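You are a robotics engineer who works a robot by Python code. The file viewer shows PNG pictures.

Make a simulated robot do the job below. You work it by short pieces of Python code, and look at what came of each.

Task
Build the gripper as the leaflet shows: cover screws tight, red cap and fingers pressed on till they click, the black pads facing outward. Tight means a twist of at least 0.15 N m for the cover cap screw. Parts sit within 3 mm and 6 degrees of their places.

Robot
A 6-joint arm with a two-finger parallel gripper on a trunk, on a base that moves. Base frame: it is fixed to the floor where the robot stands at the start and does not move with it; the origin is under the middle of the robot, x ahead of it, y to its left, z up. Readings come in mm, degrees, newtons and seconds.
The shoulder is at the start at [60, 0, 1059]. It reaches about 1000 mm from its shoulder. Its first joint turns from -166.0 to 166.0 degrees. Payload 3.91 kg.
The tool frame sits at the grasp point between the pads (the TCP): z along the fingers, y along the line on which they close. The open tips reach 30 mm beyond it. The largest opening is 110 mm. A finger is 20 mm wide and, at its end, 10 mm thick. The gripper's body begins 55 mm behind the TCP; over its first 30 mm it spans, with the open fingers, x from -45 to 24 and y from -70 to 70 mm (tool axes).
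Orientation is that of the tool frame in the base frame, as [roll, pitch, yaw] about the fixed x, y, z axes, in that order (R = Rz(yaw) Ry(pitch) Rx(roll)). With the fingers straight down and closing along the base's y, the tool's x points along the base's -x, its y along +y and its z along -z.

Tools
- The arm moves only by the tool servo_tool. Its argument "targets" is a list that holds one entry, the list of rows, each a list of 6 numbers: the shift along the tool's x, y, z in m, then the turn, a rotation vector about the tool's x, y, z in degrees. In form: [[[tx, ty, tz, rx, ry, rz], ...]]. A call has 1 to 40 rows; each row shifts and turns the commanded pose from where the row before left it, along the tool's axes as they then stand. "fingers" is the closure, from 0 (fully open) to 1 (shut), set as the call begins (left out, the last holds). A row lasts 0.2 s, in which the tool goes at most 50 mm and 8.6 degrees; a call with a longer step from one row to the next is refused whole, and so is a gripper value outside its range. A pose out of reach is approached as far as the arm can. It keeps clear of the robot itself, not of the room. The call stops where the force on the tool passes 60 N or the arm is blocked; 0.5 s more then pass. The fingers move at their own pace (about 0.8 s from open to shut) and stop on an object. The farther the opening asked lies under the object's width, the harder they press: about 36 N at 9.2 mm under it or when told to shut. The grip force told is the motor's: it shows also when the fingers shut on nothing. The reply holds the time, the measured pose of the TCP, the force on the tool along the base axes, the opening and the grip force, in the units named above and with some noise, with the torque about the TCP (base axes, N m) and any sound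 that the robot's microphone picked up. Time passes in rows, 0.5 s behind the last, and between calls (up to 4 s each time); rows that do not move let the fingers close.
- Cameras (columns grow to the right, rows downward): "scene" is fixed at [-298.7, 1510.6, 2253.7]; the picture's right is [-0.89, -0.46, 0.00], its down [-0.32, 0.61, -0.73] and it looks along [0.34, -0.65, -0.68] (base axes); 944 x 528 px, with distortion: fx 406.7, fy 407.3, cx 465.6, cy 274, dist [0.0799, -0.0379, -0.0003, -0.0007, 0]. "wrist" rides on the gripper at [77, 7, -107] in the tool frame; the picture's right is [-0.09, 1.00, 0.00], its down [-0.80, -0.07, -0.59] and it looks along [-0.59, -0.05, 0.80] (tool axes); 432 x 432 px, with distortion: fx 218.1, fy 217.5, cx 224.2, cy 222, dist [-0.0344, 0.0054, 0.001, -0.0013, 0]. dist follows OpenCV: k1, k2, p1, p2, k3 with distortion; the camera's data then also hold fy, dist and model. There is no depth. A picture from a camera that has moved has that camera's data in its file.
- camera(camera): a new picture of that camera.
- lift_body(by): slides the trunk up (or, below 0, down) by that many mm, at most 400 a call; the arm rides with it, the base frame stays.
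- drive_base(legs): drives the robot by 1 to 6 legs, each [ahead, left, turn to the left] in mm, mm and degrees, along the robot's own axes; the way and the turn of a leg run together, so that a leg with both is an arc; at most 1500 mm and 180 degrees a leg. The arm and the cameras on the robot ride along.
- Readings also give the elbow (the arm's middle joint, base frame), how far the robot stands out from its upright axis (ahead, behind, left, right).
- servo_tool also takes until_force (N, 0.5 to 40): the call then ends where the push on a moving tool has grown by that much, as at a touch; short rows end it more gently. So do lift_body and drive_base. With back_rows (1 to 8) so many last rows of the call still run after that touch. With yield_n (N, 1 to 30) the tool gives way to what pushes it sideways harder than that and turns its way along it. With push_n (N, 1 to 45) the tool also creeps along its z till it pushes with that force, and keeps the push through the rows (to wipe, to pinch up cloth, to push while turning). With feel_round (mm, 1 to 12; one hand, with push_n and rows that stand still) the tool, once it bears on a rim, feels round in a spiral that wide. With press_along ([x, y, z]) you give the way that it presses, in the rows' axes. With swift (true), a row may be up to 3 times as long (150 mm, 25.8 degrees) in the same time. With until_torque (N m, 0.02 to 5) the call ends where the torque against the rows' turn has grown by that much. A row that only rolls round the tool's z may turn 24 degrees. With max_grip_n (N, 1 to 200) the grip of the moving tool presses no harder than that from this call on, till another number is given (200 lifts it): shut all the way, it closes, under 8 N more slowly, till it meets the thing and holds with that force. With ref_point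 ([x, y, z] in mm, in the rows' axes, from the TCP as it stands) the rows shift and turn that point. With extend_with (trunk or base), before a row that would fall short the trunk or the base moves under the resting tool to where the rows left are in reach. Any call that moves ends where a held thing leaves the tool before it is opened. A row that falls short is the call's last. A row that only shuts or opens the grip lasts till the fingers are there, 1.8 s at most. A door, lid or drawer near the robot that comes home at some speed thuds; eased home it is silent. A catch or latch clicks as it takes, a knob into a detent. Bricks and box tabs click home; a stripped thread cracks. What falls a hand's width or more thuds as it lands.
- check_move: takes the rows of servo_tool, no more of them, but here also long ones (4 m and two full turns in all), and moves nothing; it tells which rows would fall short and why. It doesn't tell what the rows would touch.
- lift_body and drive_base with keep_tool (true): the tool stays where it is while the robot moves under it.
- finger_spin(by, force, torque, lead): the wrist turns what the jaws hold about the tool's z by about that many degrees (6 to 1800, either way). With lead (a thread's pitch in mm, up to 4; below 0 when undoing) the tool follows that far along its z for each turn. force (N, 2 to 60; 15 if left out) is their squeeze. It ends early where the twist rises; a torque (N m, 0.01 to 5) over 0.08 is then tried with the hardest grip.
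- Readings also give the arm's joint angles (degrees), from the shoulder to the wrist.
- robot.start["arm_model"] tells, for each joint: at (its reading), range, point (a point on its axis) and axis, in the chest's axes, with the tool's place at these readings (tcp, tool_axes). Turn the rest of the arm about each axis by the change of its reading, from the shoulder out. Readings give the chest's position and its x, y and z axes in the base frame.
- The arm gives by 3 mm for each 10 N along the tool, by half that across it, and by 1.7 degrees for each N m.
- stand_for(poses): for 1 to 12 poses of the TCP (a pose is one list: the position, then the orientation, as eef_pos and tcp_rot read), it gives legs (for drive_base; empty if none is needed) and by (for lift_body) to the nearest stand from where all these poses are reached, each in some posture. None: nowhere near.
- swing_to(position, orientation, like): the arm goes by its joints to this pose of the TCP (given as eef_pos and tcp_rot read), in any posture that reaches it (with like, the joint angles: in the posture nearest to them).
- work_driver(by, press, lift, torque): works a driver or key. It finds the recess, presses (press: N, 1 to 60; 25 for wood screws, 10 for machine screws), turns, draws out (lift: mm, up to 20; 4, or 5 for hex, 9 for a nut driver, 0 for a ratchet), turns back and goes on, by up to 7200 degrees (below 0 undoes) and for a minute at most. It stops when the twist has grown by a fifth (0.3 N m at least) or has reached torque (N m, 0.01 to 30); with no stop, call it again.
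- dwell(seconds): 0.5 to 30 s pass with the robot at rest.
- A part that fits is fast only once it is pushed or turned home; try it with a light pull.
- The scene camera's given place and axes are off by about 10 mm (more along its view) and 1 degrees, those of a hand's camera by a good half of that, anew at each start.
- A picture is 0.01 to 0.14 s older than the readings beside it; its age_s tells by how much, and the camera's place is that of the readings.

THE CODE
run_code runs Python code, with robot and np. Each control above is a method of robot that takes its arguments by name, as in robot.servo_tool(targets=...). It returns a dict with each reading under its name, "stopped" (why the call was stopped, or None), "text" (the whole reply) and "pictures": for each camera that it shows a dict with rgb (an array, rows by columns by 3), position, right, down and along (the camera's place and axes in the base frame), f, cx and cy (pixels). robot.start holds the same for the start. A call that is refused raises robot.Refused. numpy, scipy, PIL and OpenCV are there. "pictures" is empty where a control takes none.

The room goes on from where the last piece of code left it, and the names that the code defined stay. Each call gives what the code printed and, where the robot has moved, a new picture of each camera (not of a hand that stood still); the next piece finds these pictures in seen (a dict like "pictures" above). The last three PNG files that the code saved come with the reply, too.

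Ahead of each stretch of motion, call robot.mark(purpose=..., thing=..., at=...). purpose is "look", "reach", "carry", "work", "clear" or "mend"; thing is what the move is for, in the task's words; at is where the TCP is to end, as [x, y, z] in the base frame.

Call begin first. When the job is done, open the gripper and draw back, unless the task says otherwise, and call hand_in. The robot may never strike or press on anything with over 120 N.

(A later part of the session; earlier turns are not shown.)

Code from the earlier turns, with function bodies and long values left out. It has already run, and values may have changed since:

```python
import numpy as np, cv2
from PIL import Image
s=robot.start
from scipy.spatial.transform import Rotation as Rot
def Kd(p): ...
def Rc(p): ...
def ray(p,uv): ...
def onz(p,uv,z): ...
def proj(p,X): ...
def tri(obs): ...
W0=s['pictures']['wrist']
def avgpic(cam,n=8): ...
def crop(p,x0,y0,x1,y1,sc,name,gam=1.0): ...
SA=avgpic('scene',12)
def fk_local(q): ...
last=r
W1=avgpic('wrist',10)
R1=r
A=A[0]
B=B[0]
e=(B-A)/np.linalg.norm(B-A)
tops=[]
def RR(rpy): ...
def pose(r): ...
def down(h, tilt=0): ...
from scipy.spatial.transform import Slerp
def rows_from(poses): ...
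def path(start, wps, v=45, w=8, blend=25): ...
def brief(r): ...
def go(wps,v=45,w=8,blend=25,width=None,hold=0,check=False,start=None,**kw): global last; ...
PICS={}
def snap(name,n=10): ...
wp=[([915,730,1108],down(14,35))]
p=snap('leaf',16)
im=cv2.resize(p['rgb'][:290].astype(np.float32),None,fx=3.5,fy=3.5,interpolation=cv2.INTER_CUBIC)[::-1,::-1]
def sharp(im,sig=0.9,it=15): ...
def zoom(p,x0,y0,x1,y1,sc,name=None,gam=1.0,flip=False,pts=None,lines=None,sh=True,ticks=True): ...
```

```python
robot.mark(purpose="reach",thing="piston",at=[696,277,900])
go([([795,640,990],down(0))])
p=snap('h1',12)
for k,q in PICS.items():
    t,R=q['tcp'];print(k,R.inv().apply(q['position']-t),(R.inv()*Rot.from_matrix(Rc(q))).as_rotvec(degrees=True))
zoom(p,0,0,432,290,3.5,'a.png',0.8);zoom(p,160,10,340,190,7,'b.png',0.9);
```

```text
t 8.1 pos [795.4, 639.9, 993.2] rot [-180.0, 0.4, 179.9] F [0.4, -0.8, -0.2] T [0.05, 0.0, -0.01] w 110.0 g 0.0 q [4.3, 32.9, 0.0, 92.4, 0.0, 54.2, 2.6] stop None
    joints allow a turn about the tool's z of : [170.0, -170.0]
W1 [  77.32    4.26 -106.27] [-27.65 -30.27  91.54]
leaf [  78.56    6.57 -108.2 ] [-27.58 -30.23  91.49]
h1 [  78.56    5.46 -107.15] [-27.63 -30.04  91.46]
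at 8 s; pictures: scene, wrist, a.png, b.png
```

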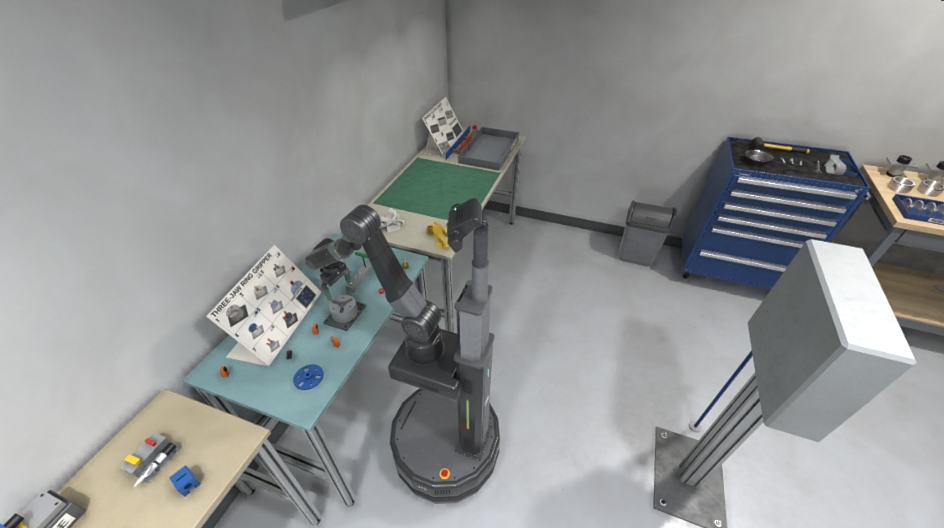

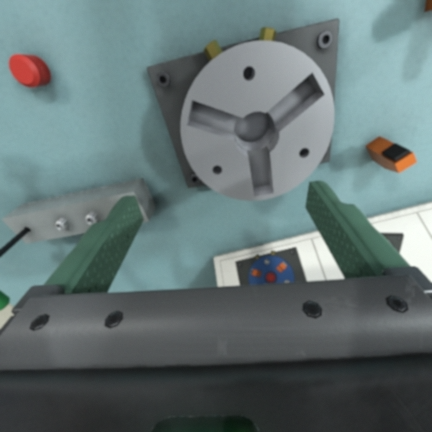

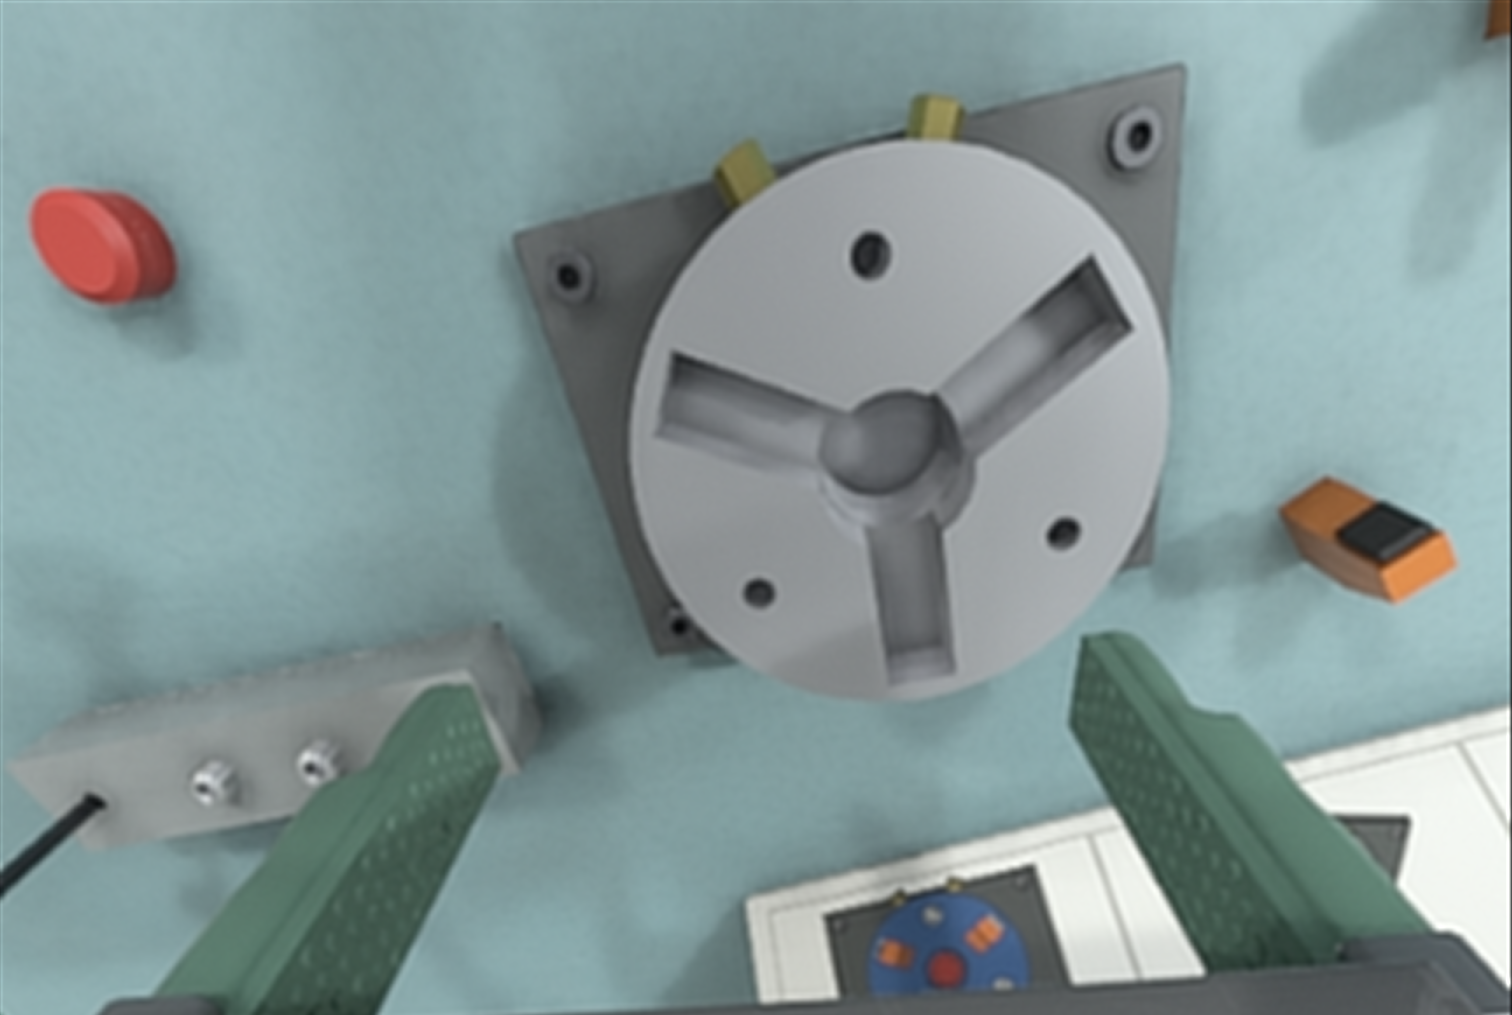

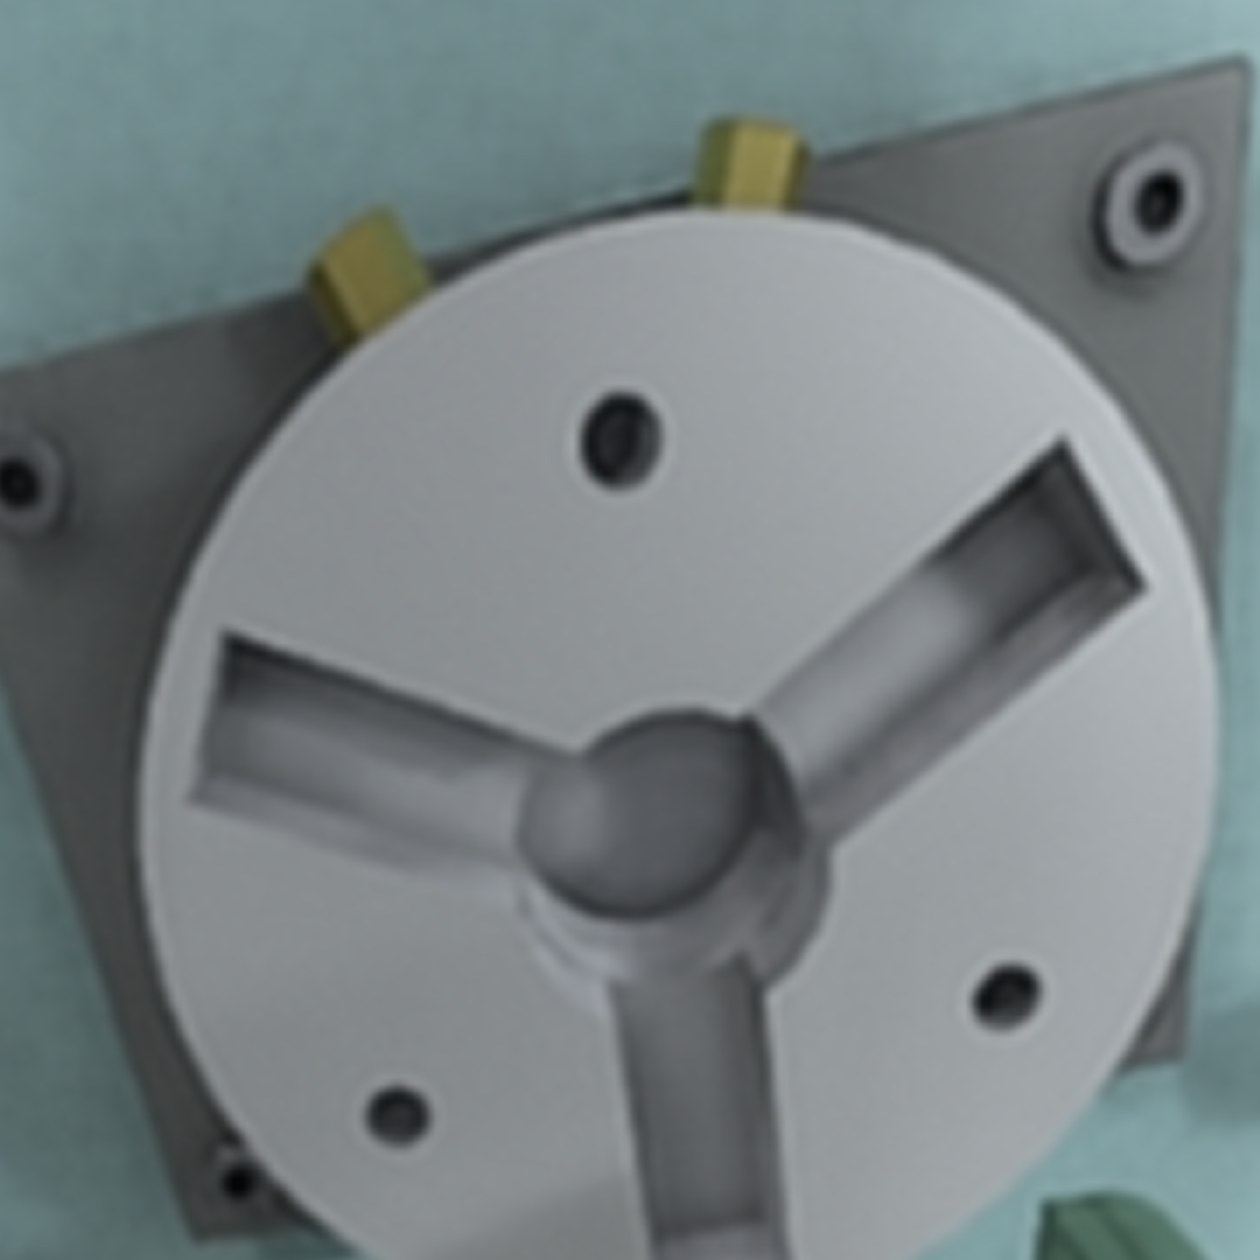

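```python
print(last['text'])
print({k:(v['position'],v['along']) for k,v in last['pictures'].items()})
print(p['position'],p['along'],seen['wrist']['position'],seen['wrist']['along'])
q=robot.camera(camera='wrist');print({k:v for k,v in q.items() if k!='pictures'},q['pictures']['wrist']['position'],q['pictures']['wrist']['along'])
for rr in (s,R1,last):
    if 'wrist' in rr['pictures']:
        q=rr['pictures']['wrist'];t,R=pose(rr);print(R.inv().apply(q['position']-t),(R.inv()*Rot.from_matrix(Rc(q))).as_rotvec(degrees=True))
print(robot.check_move(targets=[[[0,0,0.001,0,0,0]]]))
```

```text
t: 8.1
eef_pos: [795.4, 639.9, 993.2]
tcp_rot: [-180.0, 0.4, 179.9]
ft_force: [0.4, -0.8, -0.2]
wrist_torque: [0.05, 0.0, -0.01]
width: 110.0
finger_force: 0.0
joint angles: [4.3, 32.9, 0.0, 92.4, 0.0, 54.2, 2.6]
elbow: [524.9, 695.6, 1451.3]
joints allow a turn about the tool's z of: [170.0, -170.0]
trunk travel left (down, up): [-474.0, 66.0]
robot x, y, heading: [272.5, 680.0, 6.9]
stands out: [564.0, 280.0, 280.0, 280.0]
chest position: [275.3, 677.3, 1058.1]
chest axes: [[0.993, 0.1181, -0.0011], [-0.1181, 0.993, 0.0002], [0.0011, -0.0001, 1.0]]
{}
[ 716.1  645.5 1099.8] [ 0.6  -0.05 -0.8 ] [ 716.1  645.5 1099.8] [ 0.6  -0.05 -0.8 ]
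{'stopped': None, 'text': 'taken', 'taken': ''} [ 716.1  645.5 1099.8] [ 0.6  -0.05 -0.8 ]
[  79.89    6.2  -106.36] [-27.65 -30.18  91.46]
{'stopped': None, 'text': 'every row is in reach', 'every row is in reach': '', 'pictures': {}}
at 8 s; pictures: scene, wrist
```

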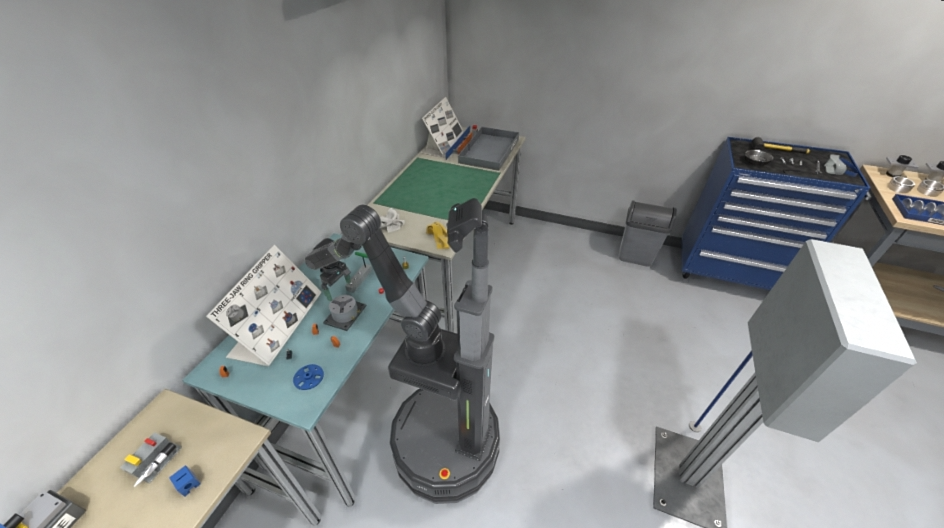

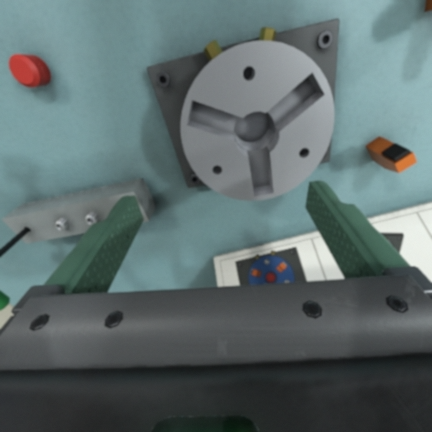

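```python
RTC=Rot.from_rotvec([-27.63,-30.2,91.49],degrees=True);PTC=np.array([77,7,-107.])
def ctcp(q):
    R=Rot.from_matrix(Rc(q))*RTC.inv();return q['position']-R.apply(PTC),R
W0['tcp']=pose(s)
for q in [W0]+list(PICS.values()):
    t,R=ctcp(q);print(t,R.as_euler('xyz',degrees=True),q['tcp'][0]-t)
print(RTC.as_matrix().T)
```

```text
[ 495.42 -104.14 1159.97] [ 179.99   -0.1  -179.97] [2.88 0.74 0.63]
[ 779.1   631.15 1159.24] [-179.99   -0.05 -173.26] [-0.1   2.85  0.66]
[ 914.7   729.3  1106.45] [-179.86   34.78 -165.92] [ 1.8   1.   -0.05]
[793.67 638.62 993.2 ] [179.92   0.31 179.98] [ 1.73  1.28 -0.  ]
[[-0.09  1.    0.  ]
 [-0.8  -0.07 -0.6 ]
 [-0.59 -0.05  0.8 ]]
at 8 s; pictures: none, as the robot has not moved
```

```python
from scipy.optimize import least_squares
from scipy.ndimage import map_coordinates
def Rz(a): return Rot.from_euler('z',a,degrees=True)
def circ(c,r,n=40,a0=0,a1=360):
    a=np.radians(np.linspace(a0,a1,n,endpoint=False)+(a1-a0)/n/2)
    P=np.c_[c[0]+r*np.cos(a),c[1]+r*np.sin(a),np.full(n,c[2])];T=np.c_[-np.sin(a),np.cos(a),0*a];return P,T
def seg(a,b,n=8,m=0.15):
    a=np.array(a,float);b=np.array(b,float);t=np.linspace(m,1-m,n)
    return a+np.outer(t,b-a),np.tile((b-a)/np.linalg.norm(b-a),(n,1))
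def cat(L): return np.concatenate([l[0] for l in L]),np.concatenate([l[1] for l in L])
def xf(PT,R,t): return R.apply(PT[0])+t,R.apply(PT[1])
def find_edges(p,P,T,rng=3.0,minc=3):
    u=proj(p,P);t=proj(p,P+0.05*T)-u;t/=np.linalg.norm(t,axis=1)[:,None]+1e-12;n=np.c_[-t[:,1],t[:,0]]
    ss=np.arange(-rng-.5,rng+.51,.1);im=p['rgb']
    if 'spl' not in p:
        from scipy.ndimage import spline_filter
        p['spl']=[spline_filter(im[...,c].astype(float)) for c in range(3)]
    prof=0
    for o in(-.7,0,.7):
        X=u[:,None,:]+ss[None,:,None]*n[:,None,:]+o*t[:,None,:]
        prof=prof+np.stack([map_coordinates(p['spl'][c],[X[...,1],X[...,0]],order=3,prefilter=False,mode='nearest') for c in range(3)],-1)/3
    g=np.linalg.norm(prof[:,10:]-prof[:,:-10],axis=-1)/np.sqrt(3);s2=ss[5:-5]
    i=g.argmax(1);gm=g.max(1)
    ok=(i>0)&(i<len(s2)-1)&(gm>minc)&(u[:,0]>3)&(u[:,0]<im.shape[1]-4)&(u[:,1]>3)&(u[:,1]<im.shape[0]-4)
    if 'mask' in p:
        ui=np.clip(np.round(u).astype(int),0,431);ok&=~p['mask'][ui[:,1],ui[:,0]]
    return u+s2[i][:,None]*n,n,ok*np.minimum(gm/12,1)
def gmask(p,extra=None):
    im=cv2.GaussianBlur(p['rgb'].astype(np.float32),(0,0),1)
    m=((im[...,1]>im[...,2]*1.09)&(im[...,1]>im[...,0]*1.2)).astype(np.uint8);m[:165]=0;m[278:]=1
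    if extra is not None: cv2.fillPoly(m,[np.array(extra,np.int32)],1)
    p['mask']=cv2.dilate(m,np.ones((7,7),np.uint8))>0
def housing_model(g):
    R,rb,w,ro,rh,dh=g
    L=[circ([0,0,0],R,90)]
    al=np.degrees(np.arcsin(w/2/rb))
    for k in range(3):
        Q=Rz(120*k);x0=np.sqrt(rb**2-w*w/4)
        L+=[xf(cat([seg([x0,w/2,0],[ro,w/2,0],10,.08),seg([x0,-w/2,0],[ro,-w/2,0],10,.08),seg([ro,-w/2,0],[ro,w/2,0],5,.2),circ([0,0,0],rb,4,al+8,120-al-8),circ([-rh,0,0],dh/2,12)]),Q,0)]
    return cat(L)
def fit(fun,x0,rngs=(4,3,2,1.5,1.5),prior=None,verbose=True):
    # fun(x)-> list of (pic,P,T)
    x=np.array(x0,float)
    for rg in rngs:
        E=[find_edges(p,P,T,rg) for p,P,T in fun(x)]
        def res(x):
            r=[((proj(p,P)-e[0])*e[1]).sum(1)*e[2] for (p,P,T),e in zip(fun(x),E)]
            r=np.concatenate(r);r=np.sign(r)*np.sqrt(np.log1p((r/.35)**2))*.35
            return np.r_[r,prior(x)*.3] if prior else r
        o=least_squares(res,x,diff_step=None,x_scale=1.0,method='lm' );x=o.x
    nn=sum((e[2]>0).sum() for e in E);rms=np.sqrt((o.fun**2).sum()/nn)
    sd=np.sqrt(np.abs(np.diag(np.linalg.pinv(o.jac.T@o.jac))))*max(rms,.15)
    if verbose: print('n',nn,'rms %.2f'%rms,'x',x,'sd',sd)
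    return x
h1=PICS['h1'];gmask(h1);gmask(W1)
for a,b in [((246,86.7),(248.7,73.1)),((223.8,135.3),(216.9,169.4)),((270.7,131.4),(303.8,152.4)),((295,64),(339,18)),((190,75),(146.5,67.5))]: print(tri([(W1,a),(h1,b)]))
```

```text
(array([ 718.98,  651.17, 1027.5 ]), [array([1.1, 0.3]), array([-3.8, -0.4])])
(array([793.44, 631.73, 916.45]), [array([0.4, 0.2]), array([-0.8, -0.3])])
(array([779.19, 700.4 , 934.8 ]), [array([ 1.1, -0.9]), array([-2. ,  1.8])])
(array([697.69, 725.25, 904.86]), [array([-0.1, -0.2]), array([0.2, 0.5])])
(array([715.21, 578.08, 870.83]), [array([ 0.3, -1.3]), array([-0.1,  2.4])])
at 8 s; pictures: none, as the robot has not moved
```

```python
hs=[onz(h1,b,911) for b in[(248.7,73.1),(216.9,169.4),(303.8,152.4)]];c=np.mean(hs,0);print(c,[np.linalg.norm(h-c) for h in hs],[np.degrees(np.arctan2(*(h-c)[1::-1])) for h in hs])
for uv in[(192,100),(187,124.5),(312,72),(324,94),(334,110),(180,125),(279,131)]: print(Rz(-9).apply(onz(h1,uv,911)-c))
def f1(x,p=h1): return [(p,)+xf(housing_model(x[5:]),Rot.from_rotvec([x[3],x[4],0],degrees=True)*Rz(x[2]),[x[0],x[1],911])]
xh=fit(f1,[c[0],c[1],9,0,0,60,17,18,55,40,8])
g=xh[5:]
def f2(x,p=W1): return [(p,)+xf(housing_model(g),Rot.from_rotvec([xh[3],xh[4],0],degrees=True)*Rz(x[3]),x[:3])]
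c2=np.mean([onz(W1,b,911) for b in[(246,86.7),(223.8,135.3),(270.7,131.4)]],0)
x2=fit(f2,[c2[0],c2[1],911,xh[2]])
zoom(h1,160,10,340,210,6,'a.png',pts=f1(xh)[0][1]);zoom(W1,190,60,300,170,10,'b.png',pts=f2(x2)[0][1]);
```

```text
[768.98 668.3  911.  ] [np.float64(45.23344668576259), np.float64(45.31294210490585), np.float64(45.2401691385699)] [np.float64(-173.2783162891203), np.float64(-53.22998450242086), np.float64(66.83306175955889)]
[-38.51 -43.66   0.  ]
[-22.52 -53.44   0.  ]
[-35.17  46.62   0.  ]
[-18.59  55.26   0.  ]
[-5.2  63.17  0.  ]
[-23.57 -59.1    0.  ]
[ 0.73 18.84  0.  ]
n 202 rms 0.16 x [769.05 668.24   6.74  -0.31   0.05  63.59  18.82  18.87  57.48  41.22
   0.03] sd [0.02 0.02 0.03 0.1  0.08 0.02 0.05 0.04 0.04 0.04 0.06]
n 207 rms 0.26 x [773.44 667.13 888.46   6.69] sd [0.07 0.06 0.27 0.1 ]
at 8 s; pictures: a.png, b.png
```

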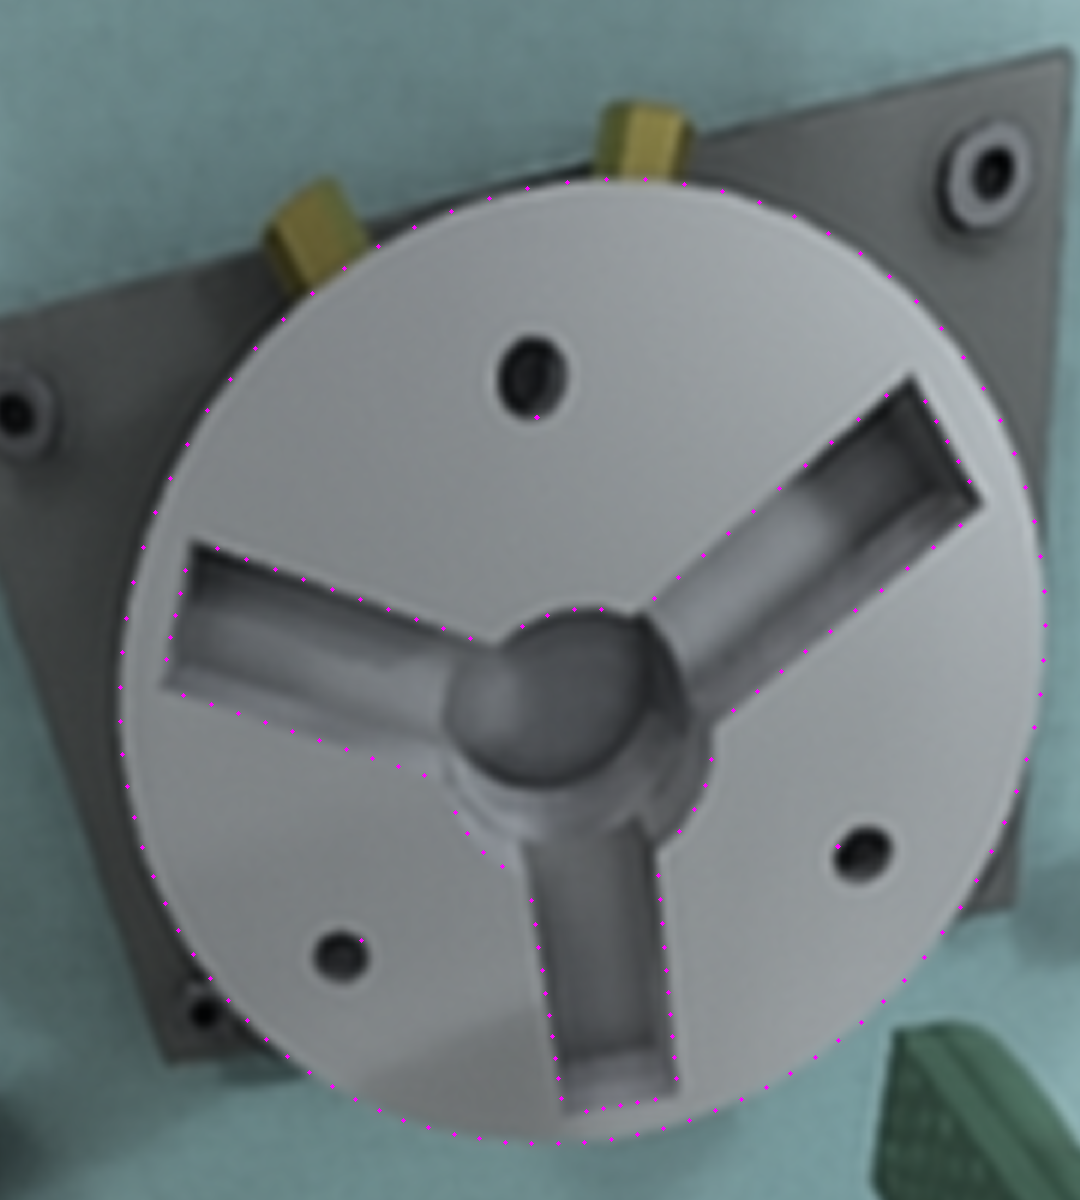

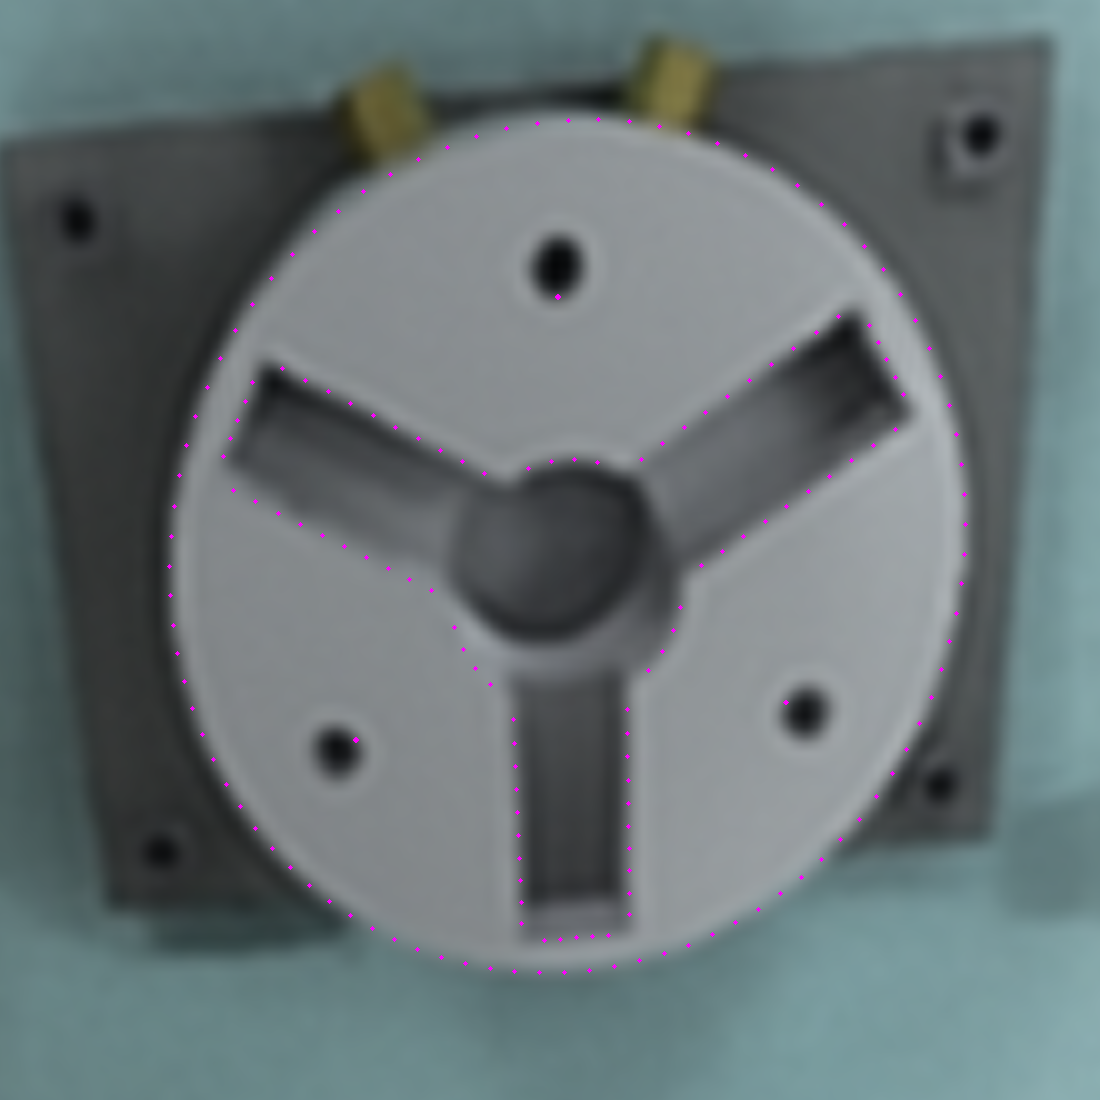

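```python
for n,a,b in [('s1',(114.5,165),(58.5,225.2)),('s2',(136.5,163.5),(89.5,219)),('keyhole',(90,166.5),(27.5,229)),('cap',(119,66),(22,71)),('rackcorner',(74,156.5),(2,219)),('rackbot',(171,142),(142.5,177.5))]: print(n,tri([(W1,a),(h1,b)]))
print('jaw2',tri([(W1,(159,246)),(PICS['leaf'],(20.5,105))]))
def f1(x,p=h1): return [(p,)+xf(housing_model(np.r_[56,x[6:]]),Rot.from_rotvec([x[4],x[5],0],degrees=True)*Rz(x[3]),x[:3])]
xh=fit(f1,[762.7,665.5,933.6,6.74,-.3,0,16.5,16.5,50.5,40,7],rngs=(2,1.5,1.5))
for z in(860,870,880):print(onz(W0,(404.5,206),z),onz(W0,(427,222),z+70),onz(W1,(63,185),z+110))
zoom(W0,382,180,432,240,14,'a.png');
```

```text
s1 (array([851.6 , 440.52, 901.68]), [array([-0.2, -0.3]), array([0.4, 0.4])])
s2 (array([849.31, 478.19, 897.69]), [array([-0.3, -0.5]), array([0.6, 0.6])])
keyhole (array([857.79, 392.1 , 895.65]), [array([-0.2, -0.3]), array([0.4, 0.4])])
cap (array([706.06, 476.76, 882.42]), [array([-0., -1.]), array([0.6, 1.8])])
rackcorner (array([840.46, 369.29, 894.87]), [array([-0., -0.]), array([0., 0.])])
rackbot (array([827.41, 530.98, 842.58]), [array([-0. , -0.1]), array([0.1, 0.1])])
jaw2 (array([1044.28,  491.06,  902.27]), [array([0. , 0.4]), array([-0.3, -0.8])])
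n 209 rms 0.12 x [762.73 665.53 933.53   6.73  -0.35   0.07  16.57  16.62  50.63  39.95
   7.01] sd [0.01 0.02 0.04 0.02 0.08 0.07 0.04 0.03 0.03 0.03 0.04]
[708.21 285.18 860.  ] [701.   281.06 930.  ] [857.65 388.06 970.  ]
[701.1  275.78 870.  ] [692.62 269.84 940.  ] [852.39 396.19 980.  ]
[693.98 266.39 880.  ] [684.25 258.62 950.  ] [847.14 404.33 990.  ]
at 8 s; pictures: a.png
```

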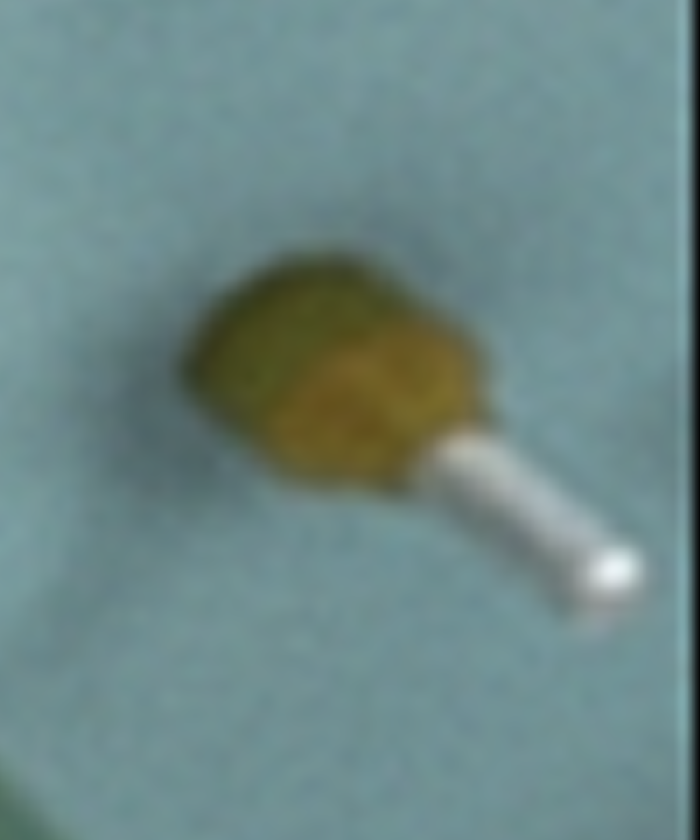

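```python
robot.mark(purpose="reach",thing="piston",at=[702,278,945])
go([([702,278,1000],down(-50))],width=36)
p=snap('pi1',12);t,R=ctcp(p);print(t,R.as_euler('xyz',degrees=True),p['tcp'][0]-t)
zoom(p,0,0,432,290,3.5,'a.png',0.8);zoom(p,160,110,290,240,9,'b.png',0.8);
```

```text
t 11.2 pos [701.5, 276.9, 998.3] rot [179.9, -0.2, 130.0] F [0.4, 0.4, 0.0] T [0.01, 0.02, 0.01] w 35.7 g 0.0 q [47.9, 41.5, 0.0, 75.8, 0.1, 62.8, 8.7] stop None
    joints allow a turn about the tool's z of : [160.0, -180.0]
[701.06 276.55 996.78] [179.87  -0.3  130.18] [0.44 0.35 1.52]
at 11 s; pictures: scene, wrist, a.png, b.png
```

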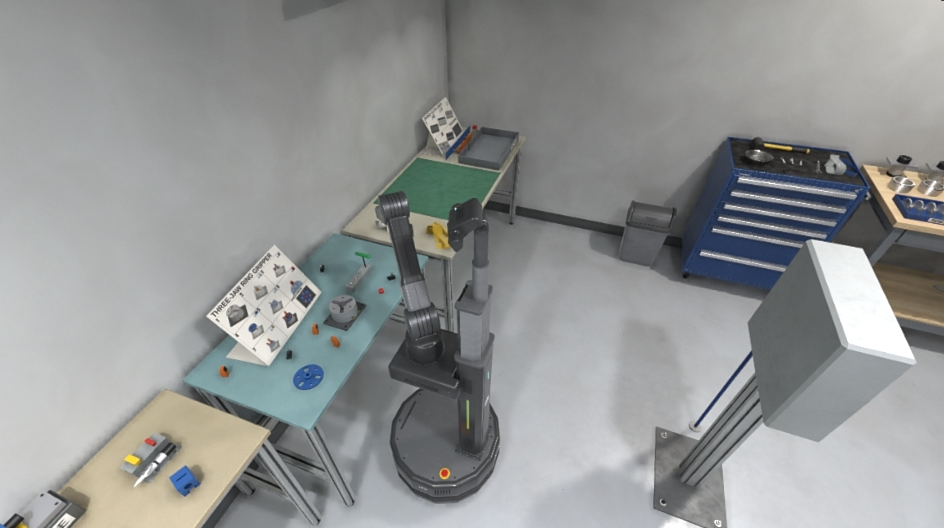

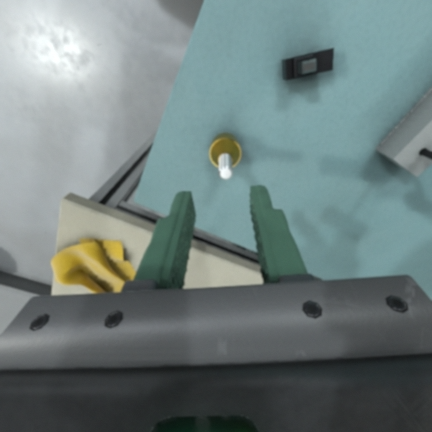

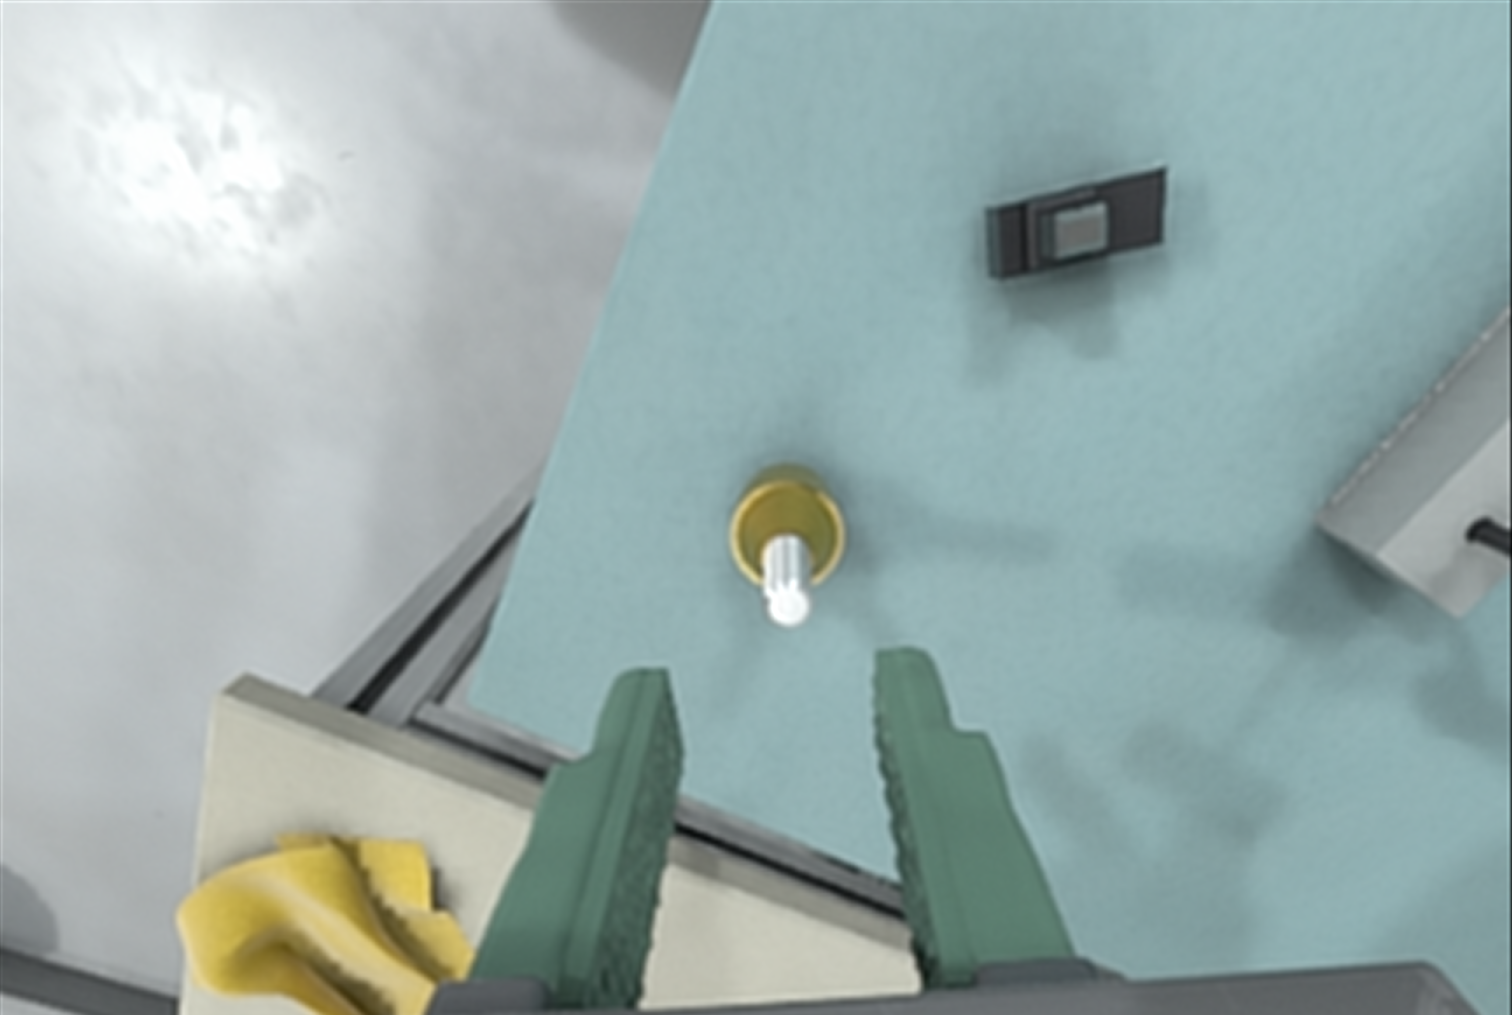

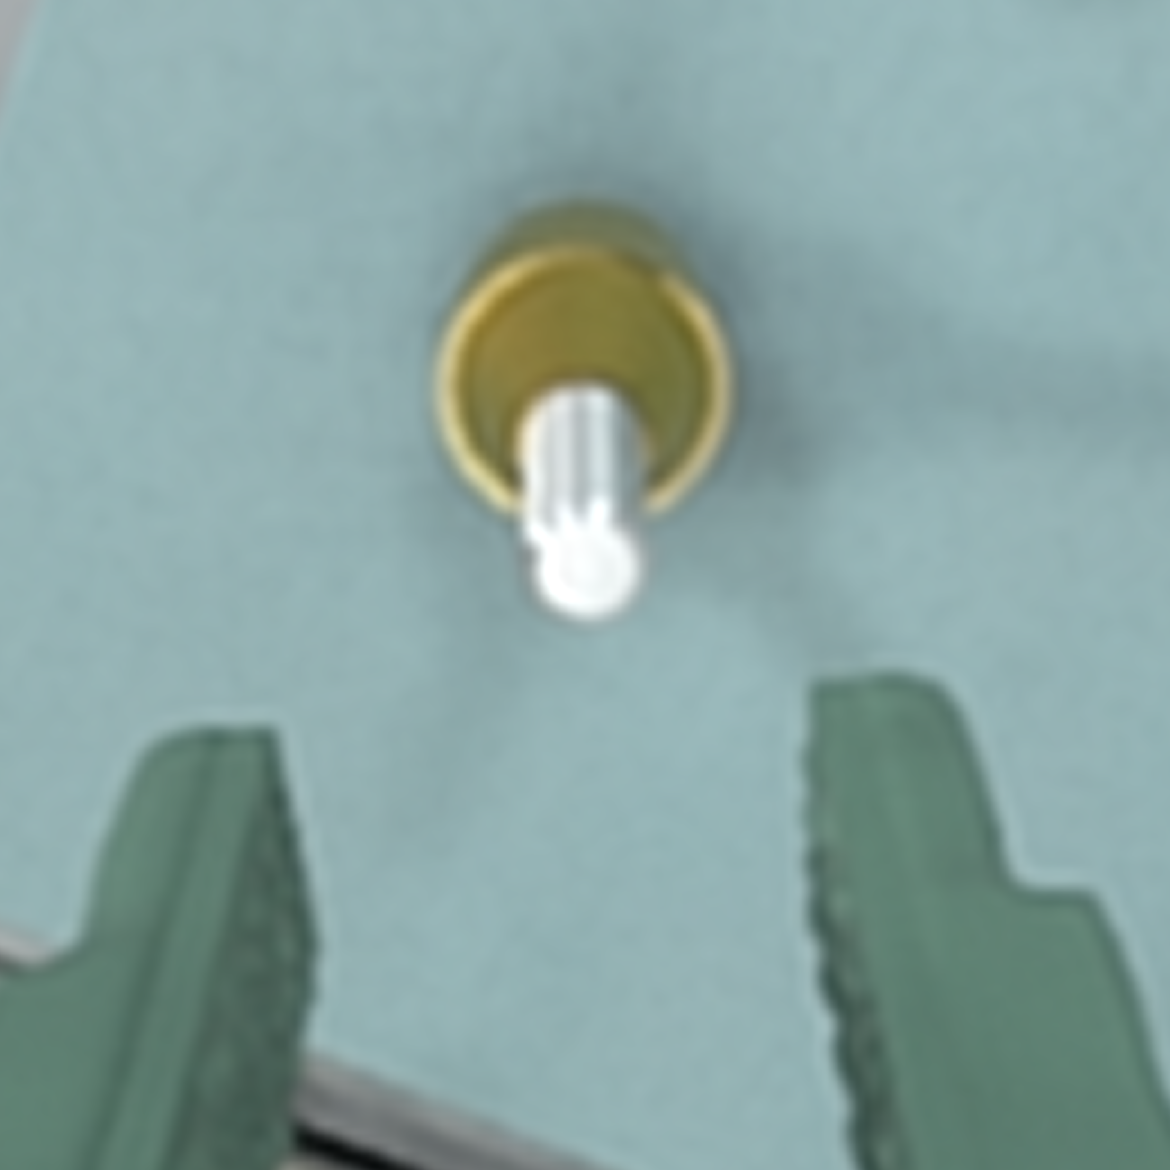

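```python
def toolcam(p,PT=None,RT=None):
    q=dict(p);M=(RT or RTC).as_matrix();q.update(position=PTC if PT is None else PT,right=M[:,0],down=M[:,1],along=M[:,2]);return q
pi1=PICS['pi1'];T0=toolcam(h1)
for uv in[(134.3,196),(143.1,218.6),(309.4,182),(305.7,205.7),(190.7,190.9),(195.6,215.6),(250.1,185.6)]: print(onz(T0,uv,30))
def fl(w): return [np.array([[10,sg*w/2,-40],[10,sg*w/2,30],[-10,sg*w/2,30],[-10,sg*w/2,-40]]) for sg in(-1,1)]
zoom(toolcam(W0),40,165,400,300,4,'a.png',lines=fl(110))
zoom(toolcam(pi1),130,170,320,300,7,'b.png',lines=fl(35.7))
print('rodtop',tri([(W0,(425.5,221)),(pi1,(225.3,173.3))]))
print('corner',tri([(W0,(349,181)),(pi1,(133.5,202))]))
print('keyhole',tri([(W1,(90,166.5)),(h1,(27.5,229)),(pi1,(423,152))]))
print('rackcorner',tri([(W1,(74,156.5)),(h1,(2,219)),(pi1,(393.5,158.5))]))
print('post',tri([(W1,(43,69.5)),(pi1,(309,65.7))]))
```

```text
[  4.99 -64.49  30.  ]
[-15.23 -64.3   30.  ]
[ 5.21 59.89 30.  ]
[-14.29  59.86  30.  ]
[  5.38 -23.15  30.  ]
[-16.05 -23.23  30.  ]
[ 5.87 18.81 30.  ]
rodtop (array([700.64, 278.1 , 928.87]), [array([-0.3,  0.6]), array([-0.8, -1.3])])
corner (array([642.12, 146.64, 851.42]), [array([-0.5,  1. ]), array([-1. , -1.4])])
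keyhole (array([854.97, 396.15, 899.22]), [array([ 0.5, -1. ]), array([-0.1,  0.2]), array([0.6, 1.7])])
rackcorner (array([837.27, 374.83, 899.46]), [array([ 1. , -0.8]), array([-0.7, -0.2]), array([0.6, 2.1])])
post (array([711.03, 377.05, 902.68]), [array([-0., -1.]), array([0.8, 1.4])])
at 11 s; pictures: a.png, b.png
```

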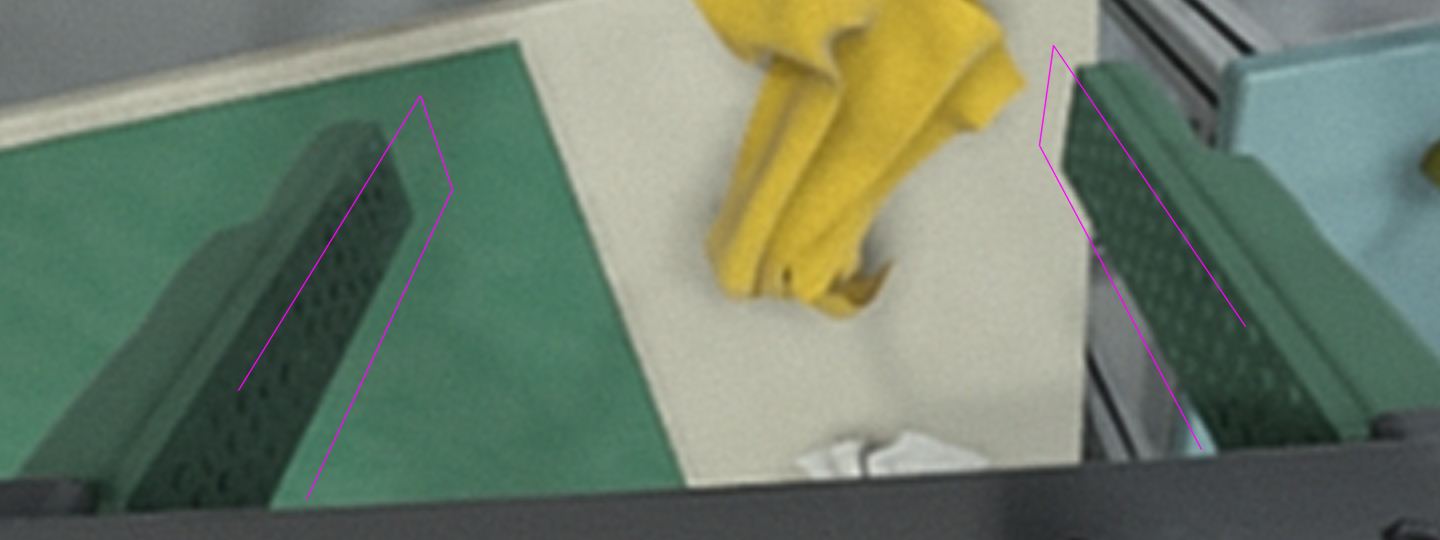

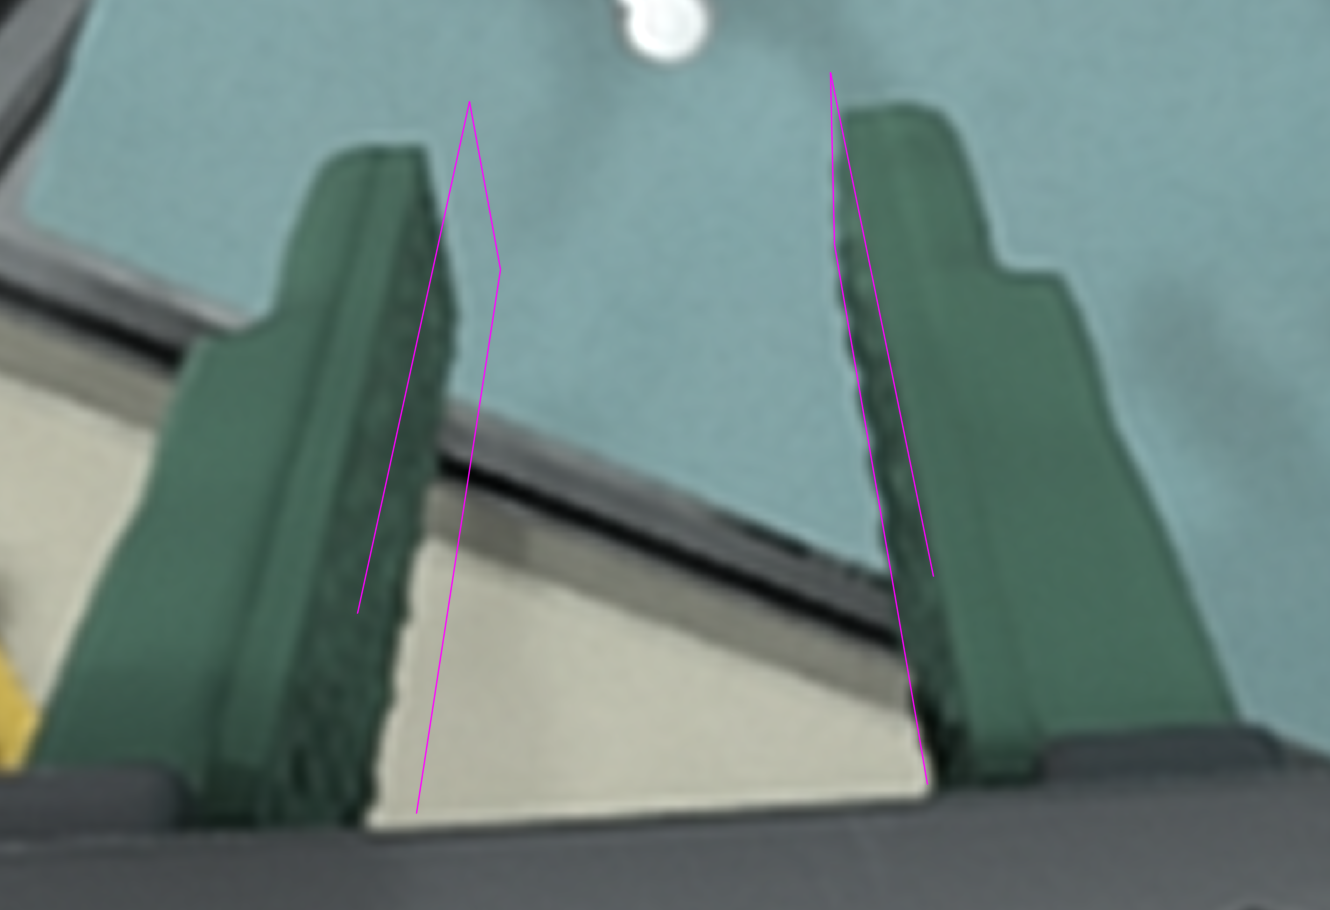

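```python
lf=PICS['leaf']
a=zoom(W1,205,195,295,275,7,gam=1.0);b=zoom(h1,208,235,298,315,7);c_=zoom(lf,85,0,243,140,4)
Image.fromarray(np.hstack([a,b,c_[:,:630]])).save('a.png')
a=zoom(W1,30,50,80,100,12,gam=.6);b=zoom(pi1,278,35,338,85,12,gam=.6)
c_=zoom(W1,133,220,183,270,12,gam=.6);d=zoom(lf,0,70,60,120,12,gam=.6)
Image.fromarray(np.vstack([np.hstack([a,b]),np.hstack([c_,d])])).save('b.png')
a=zoom(W1,40,135,185,215,9,gam=1.0);b=zoom(h1,0,170,145,250,9)
Image.fromarray(np.vstack([a,b])).save('c.png')
```

```text
at 11 s; pictures: a.png, b.png, c.png
```

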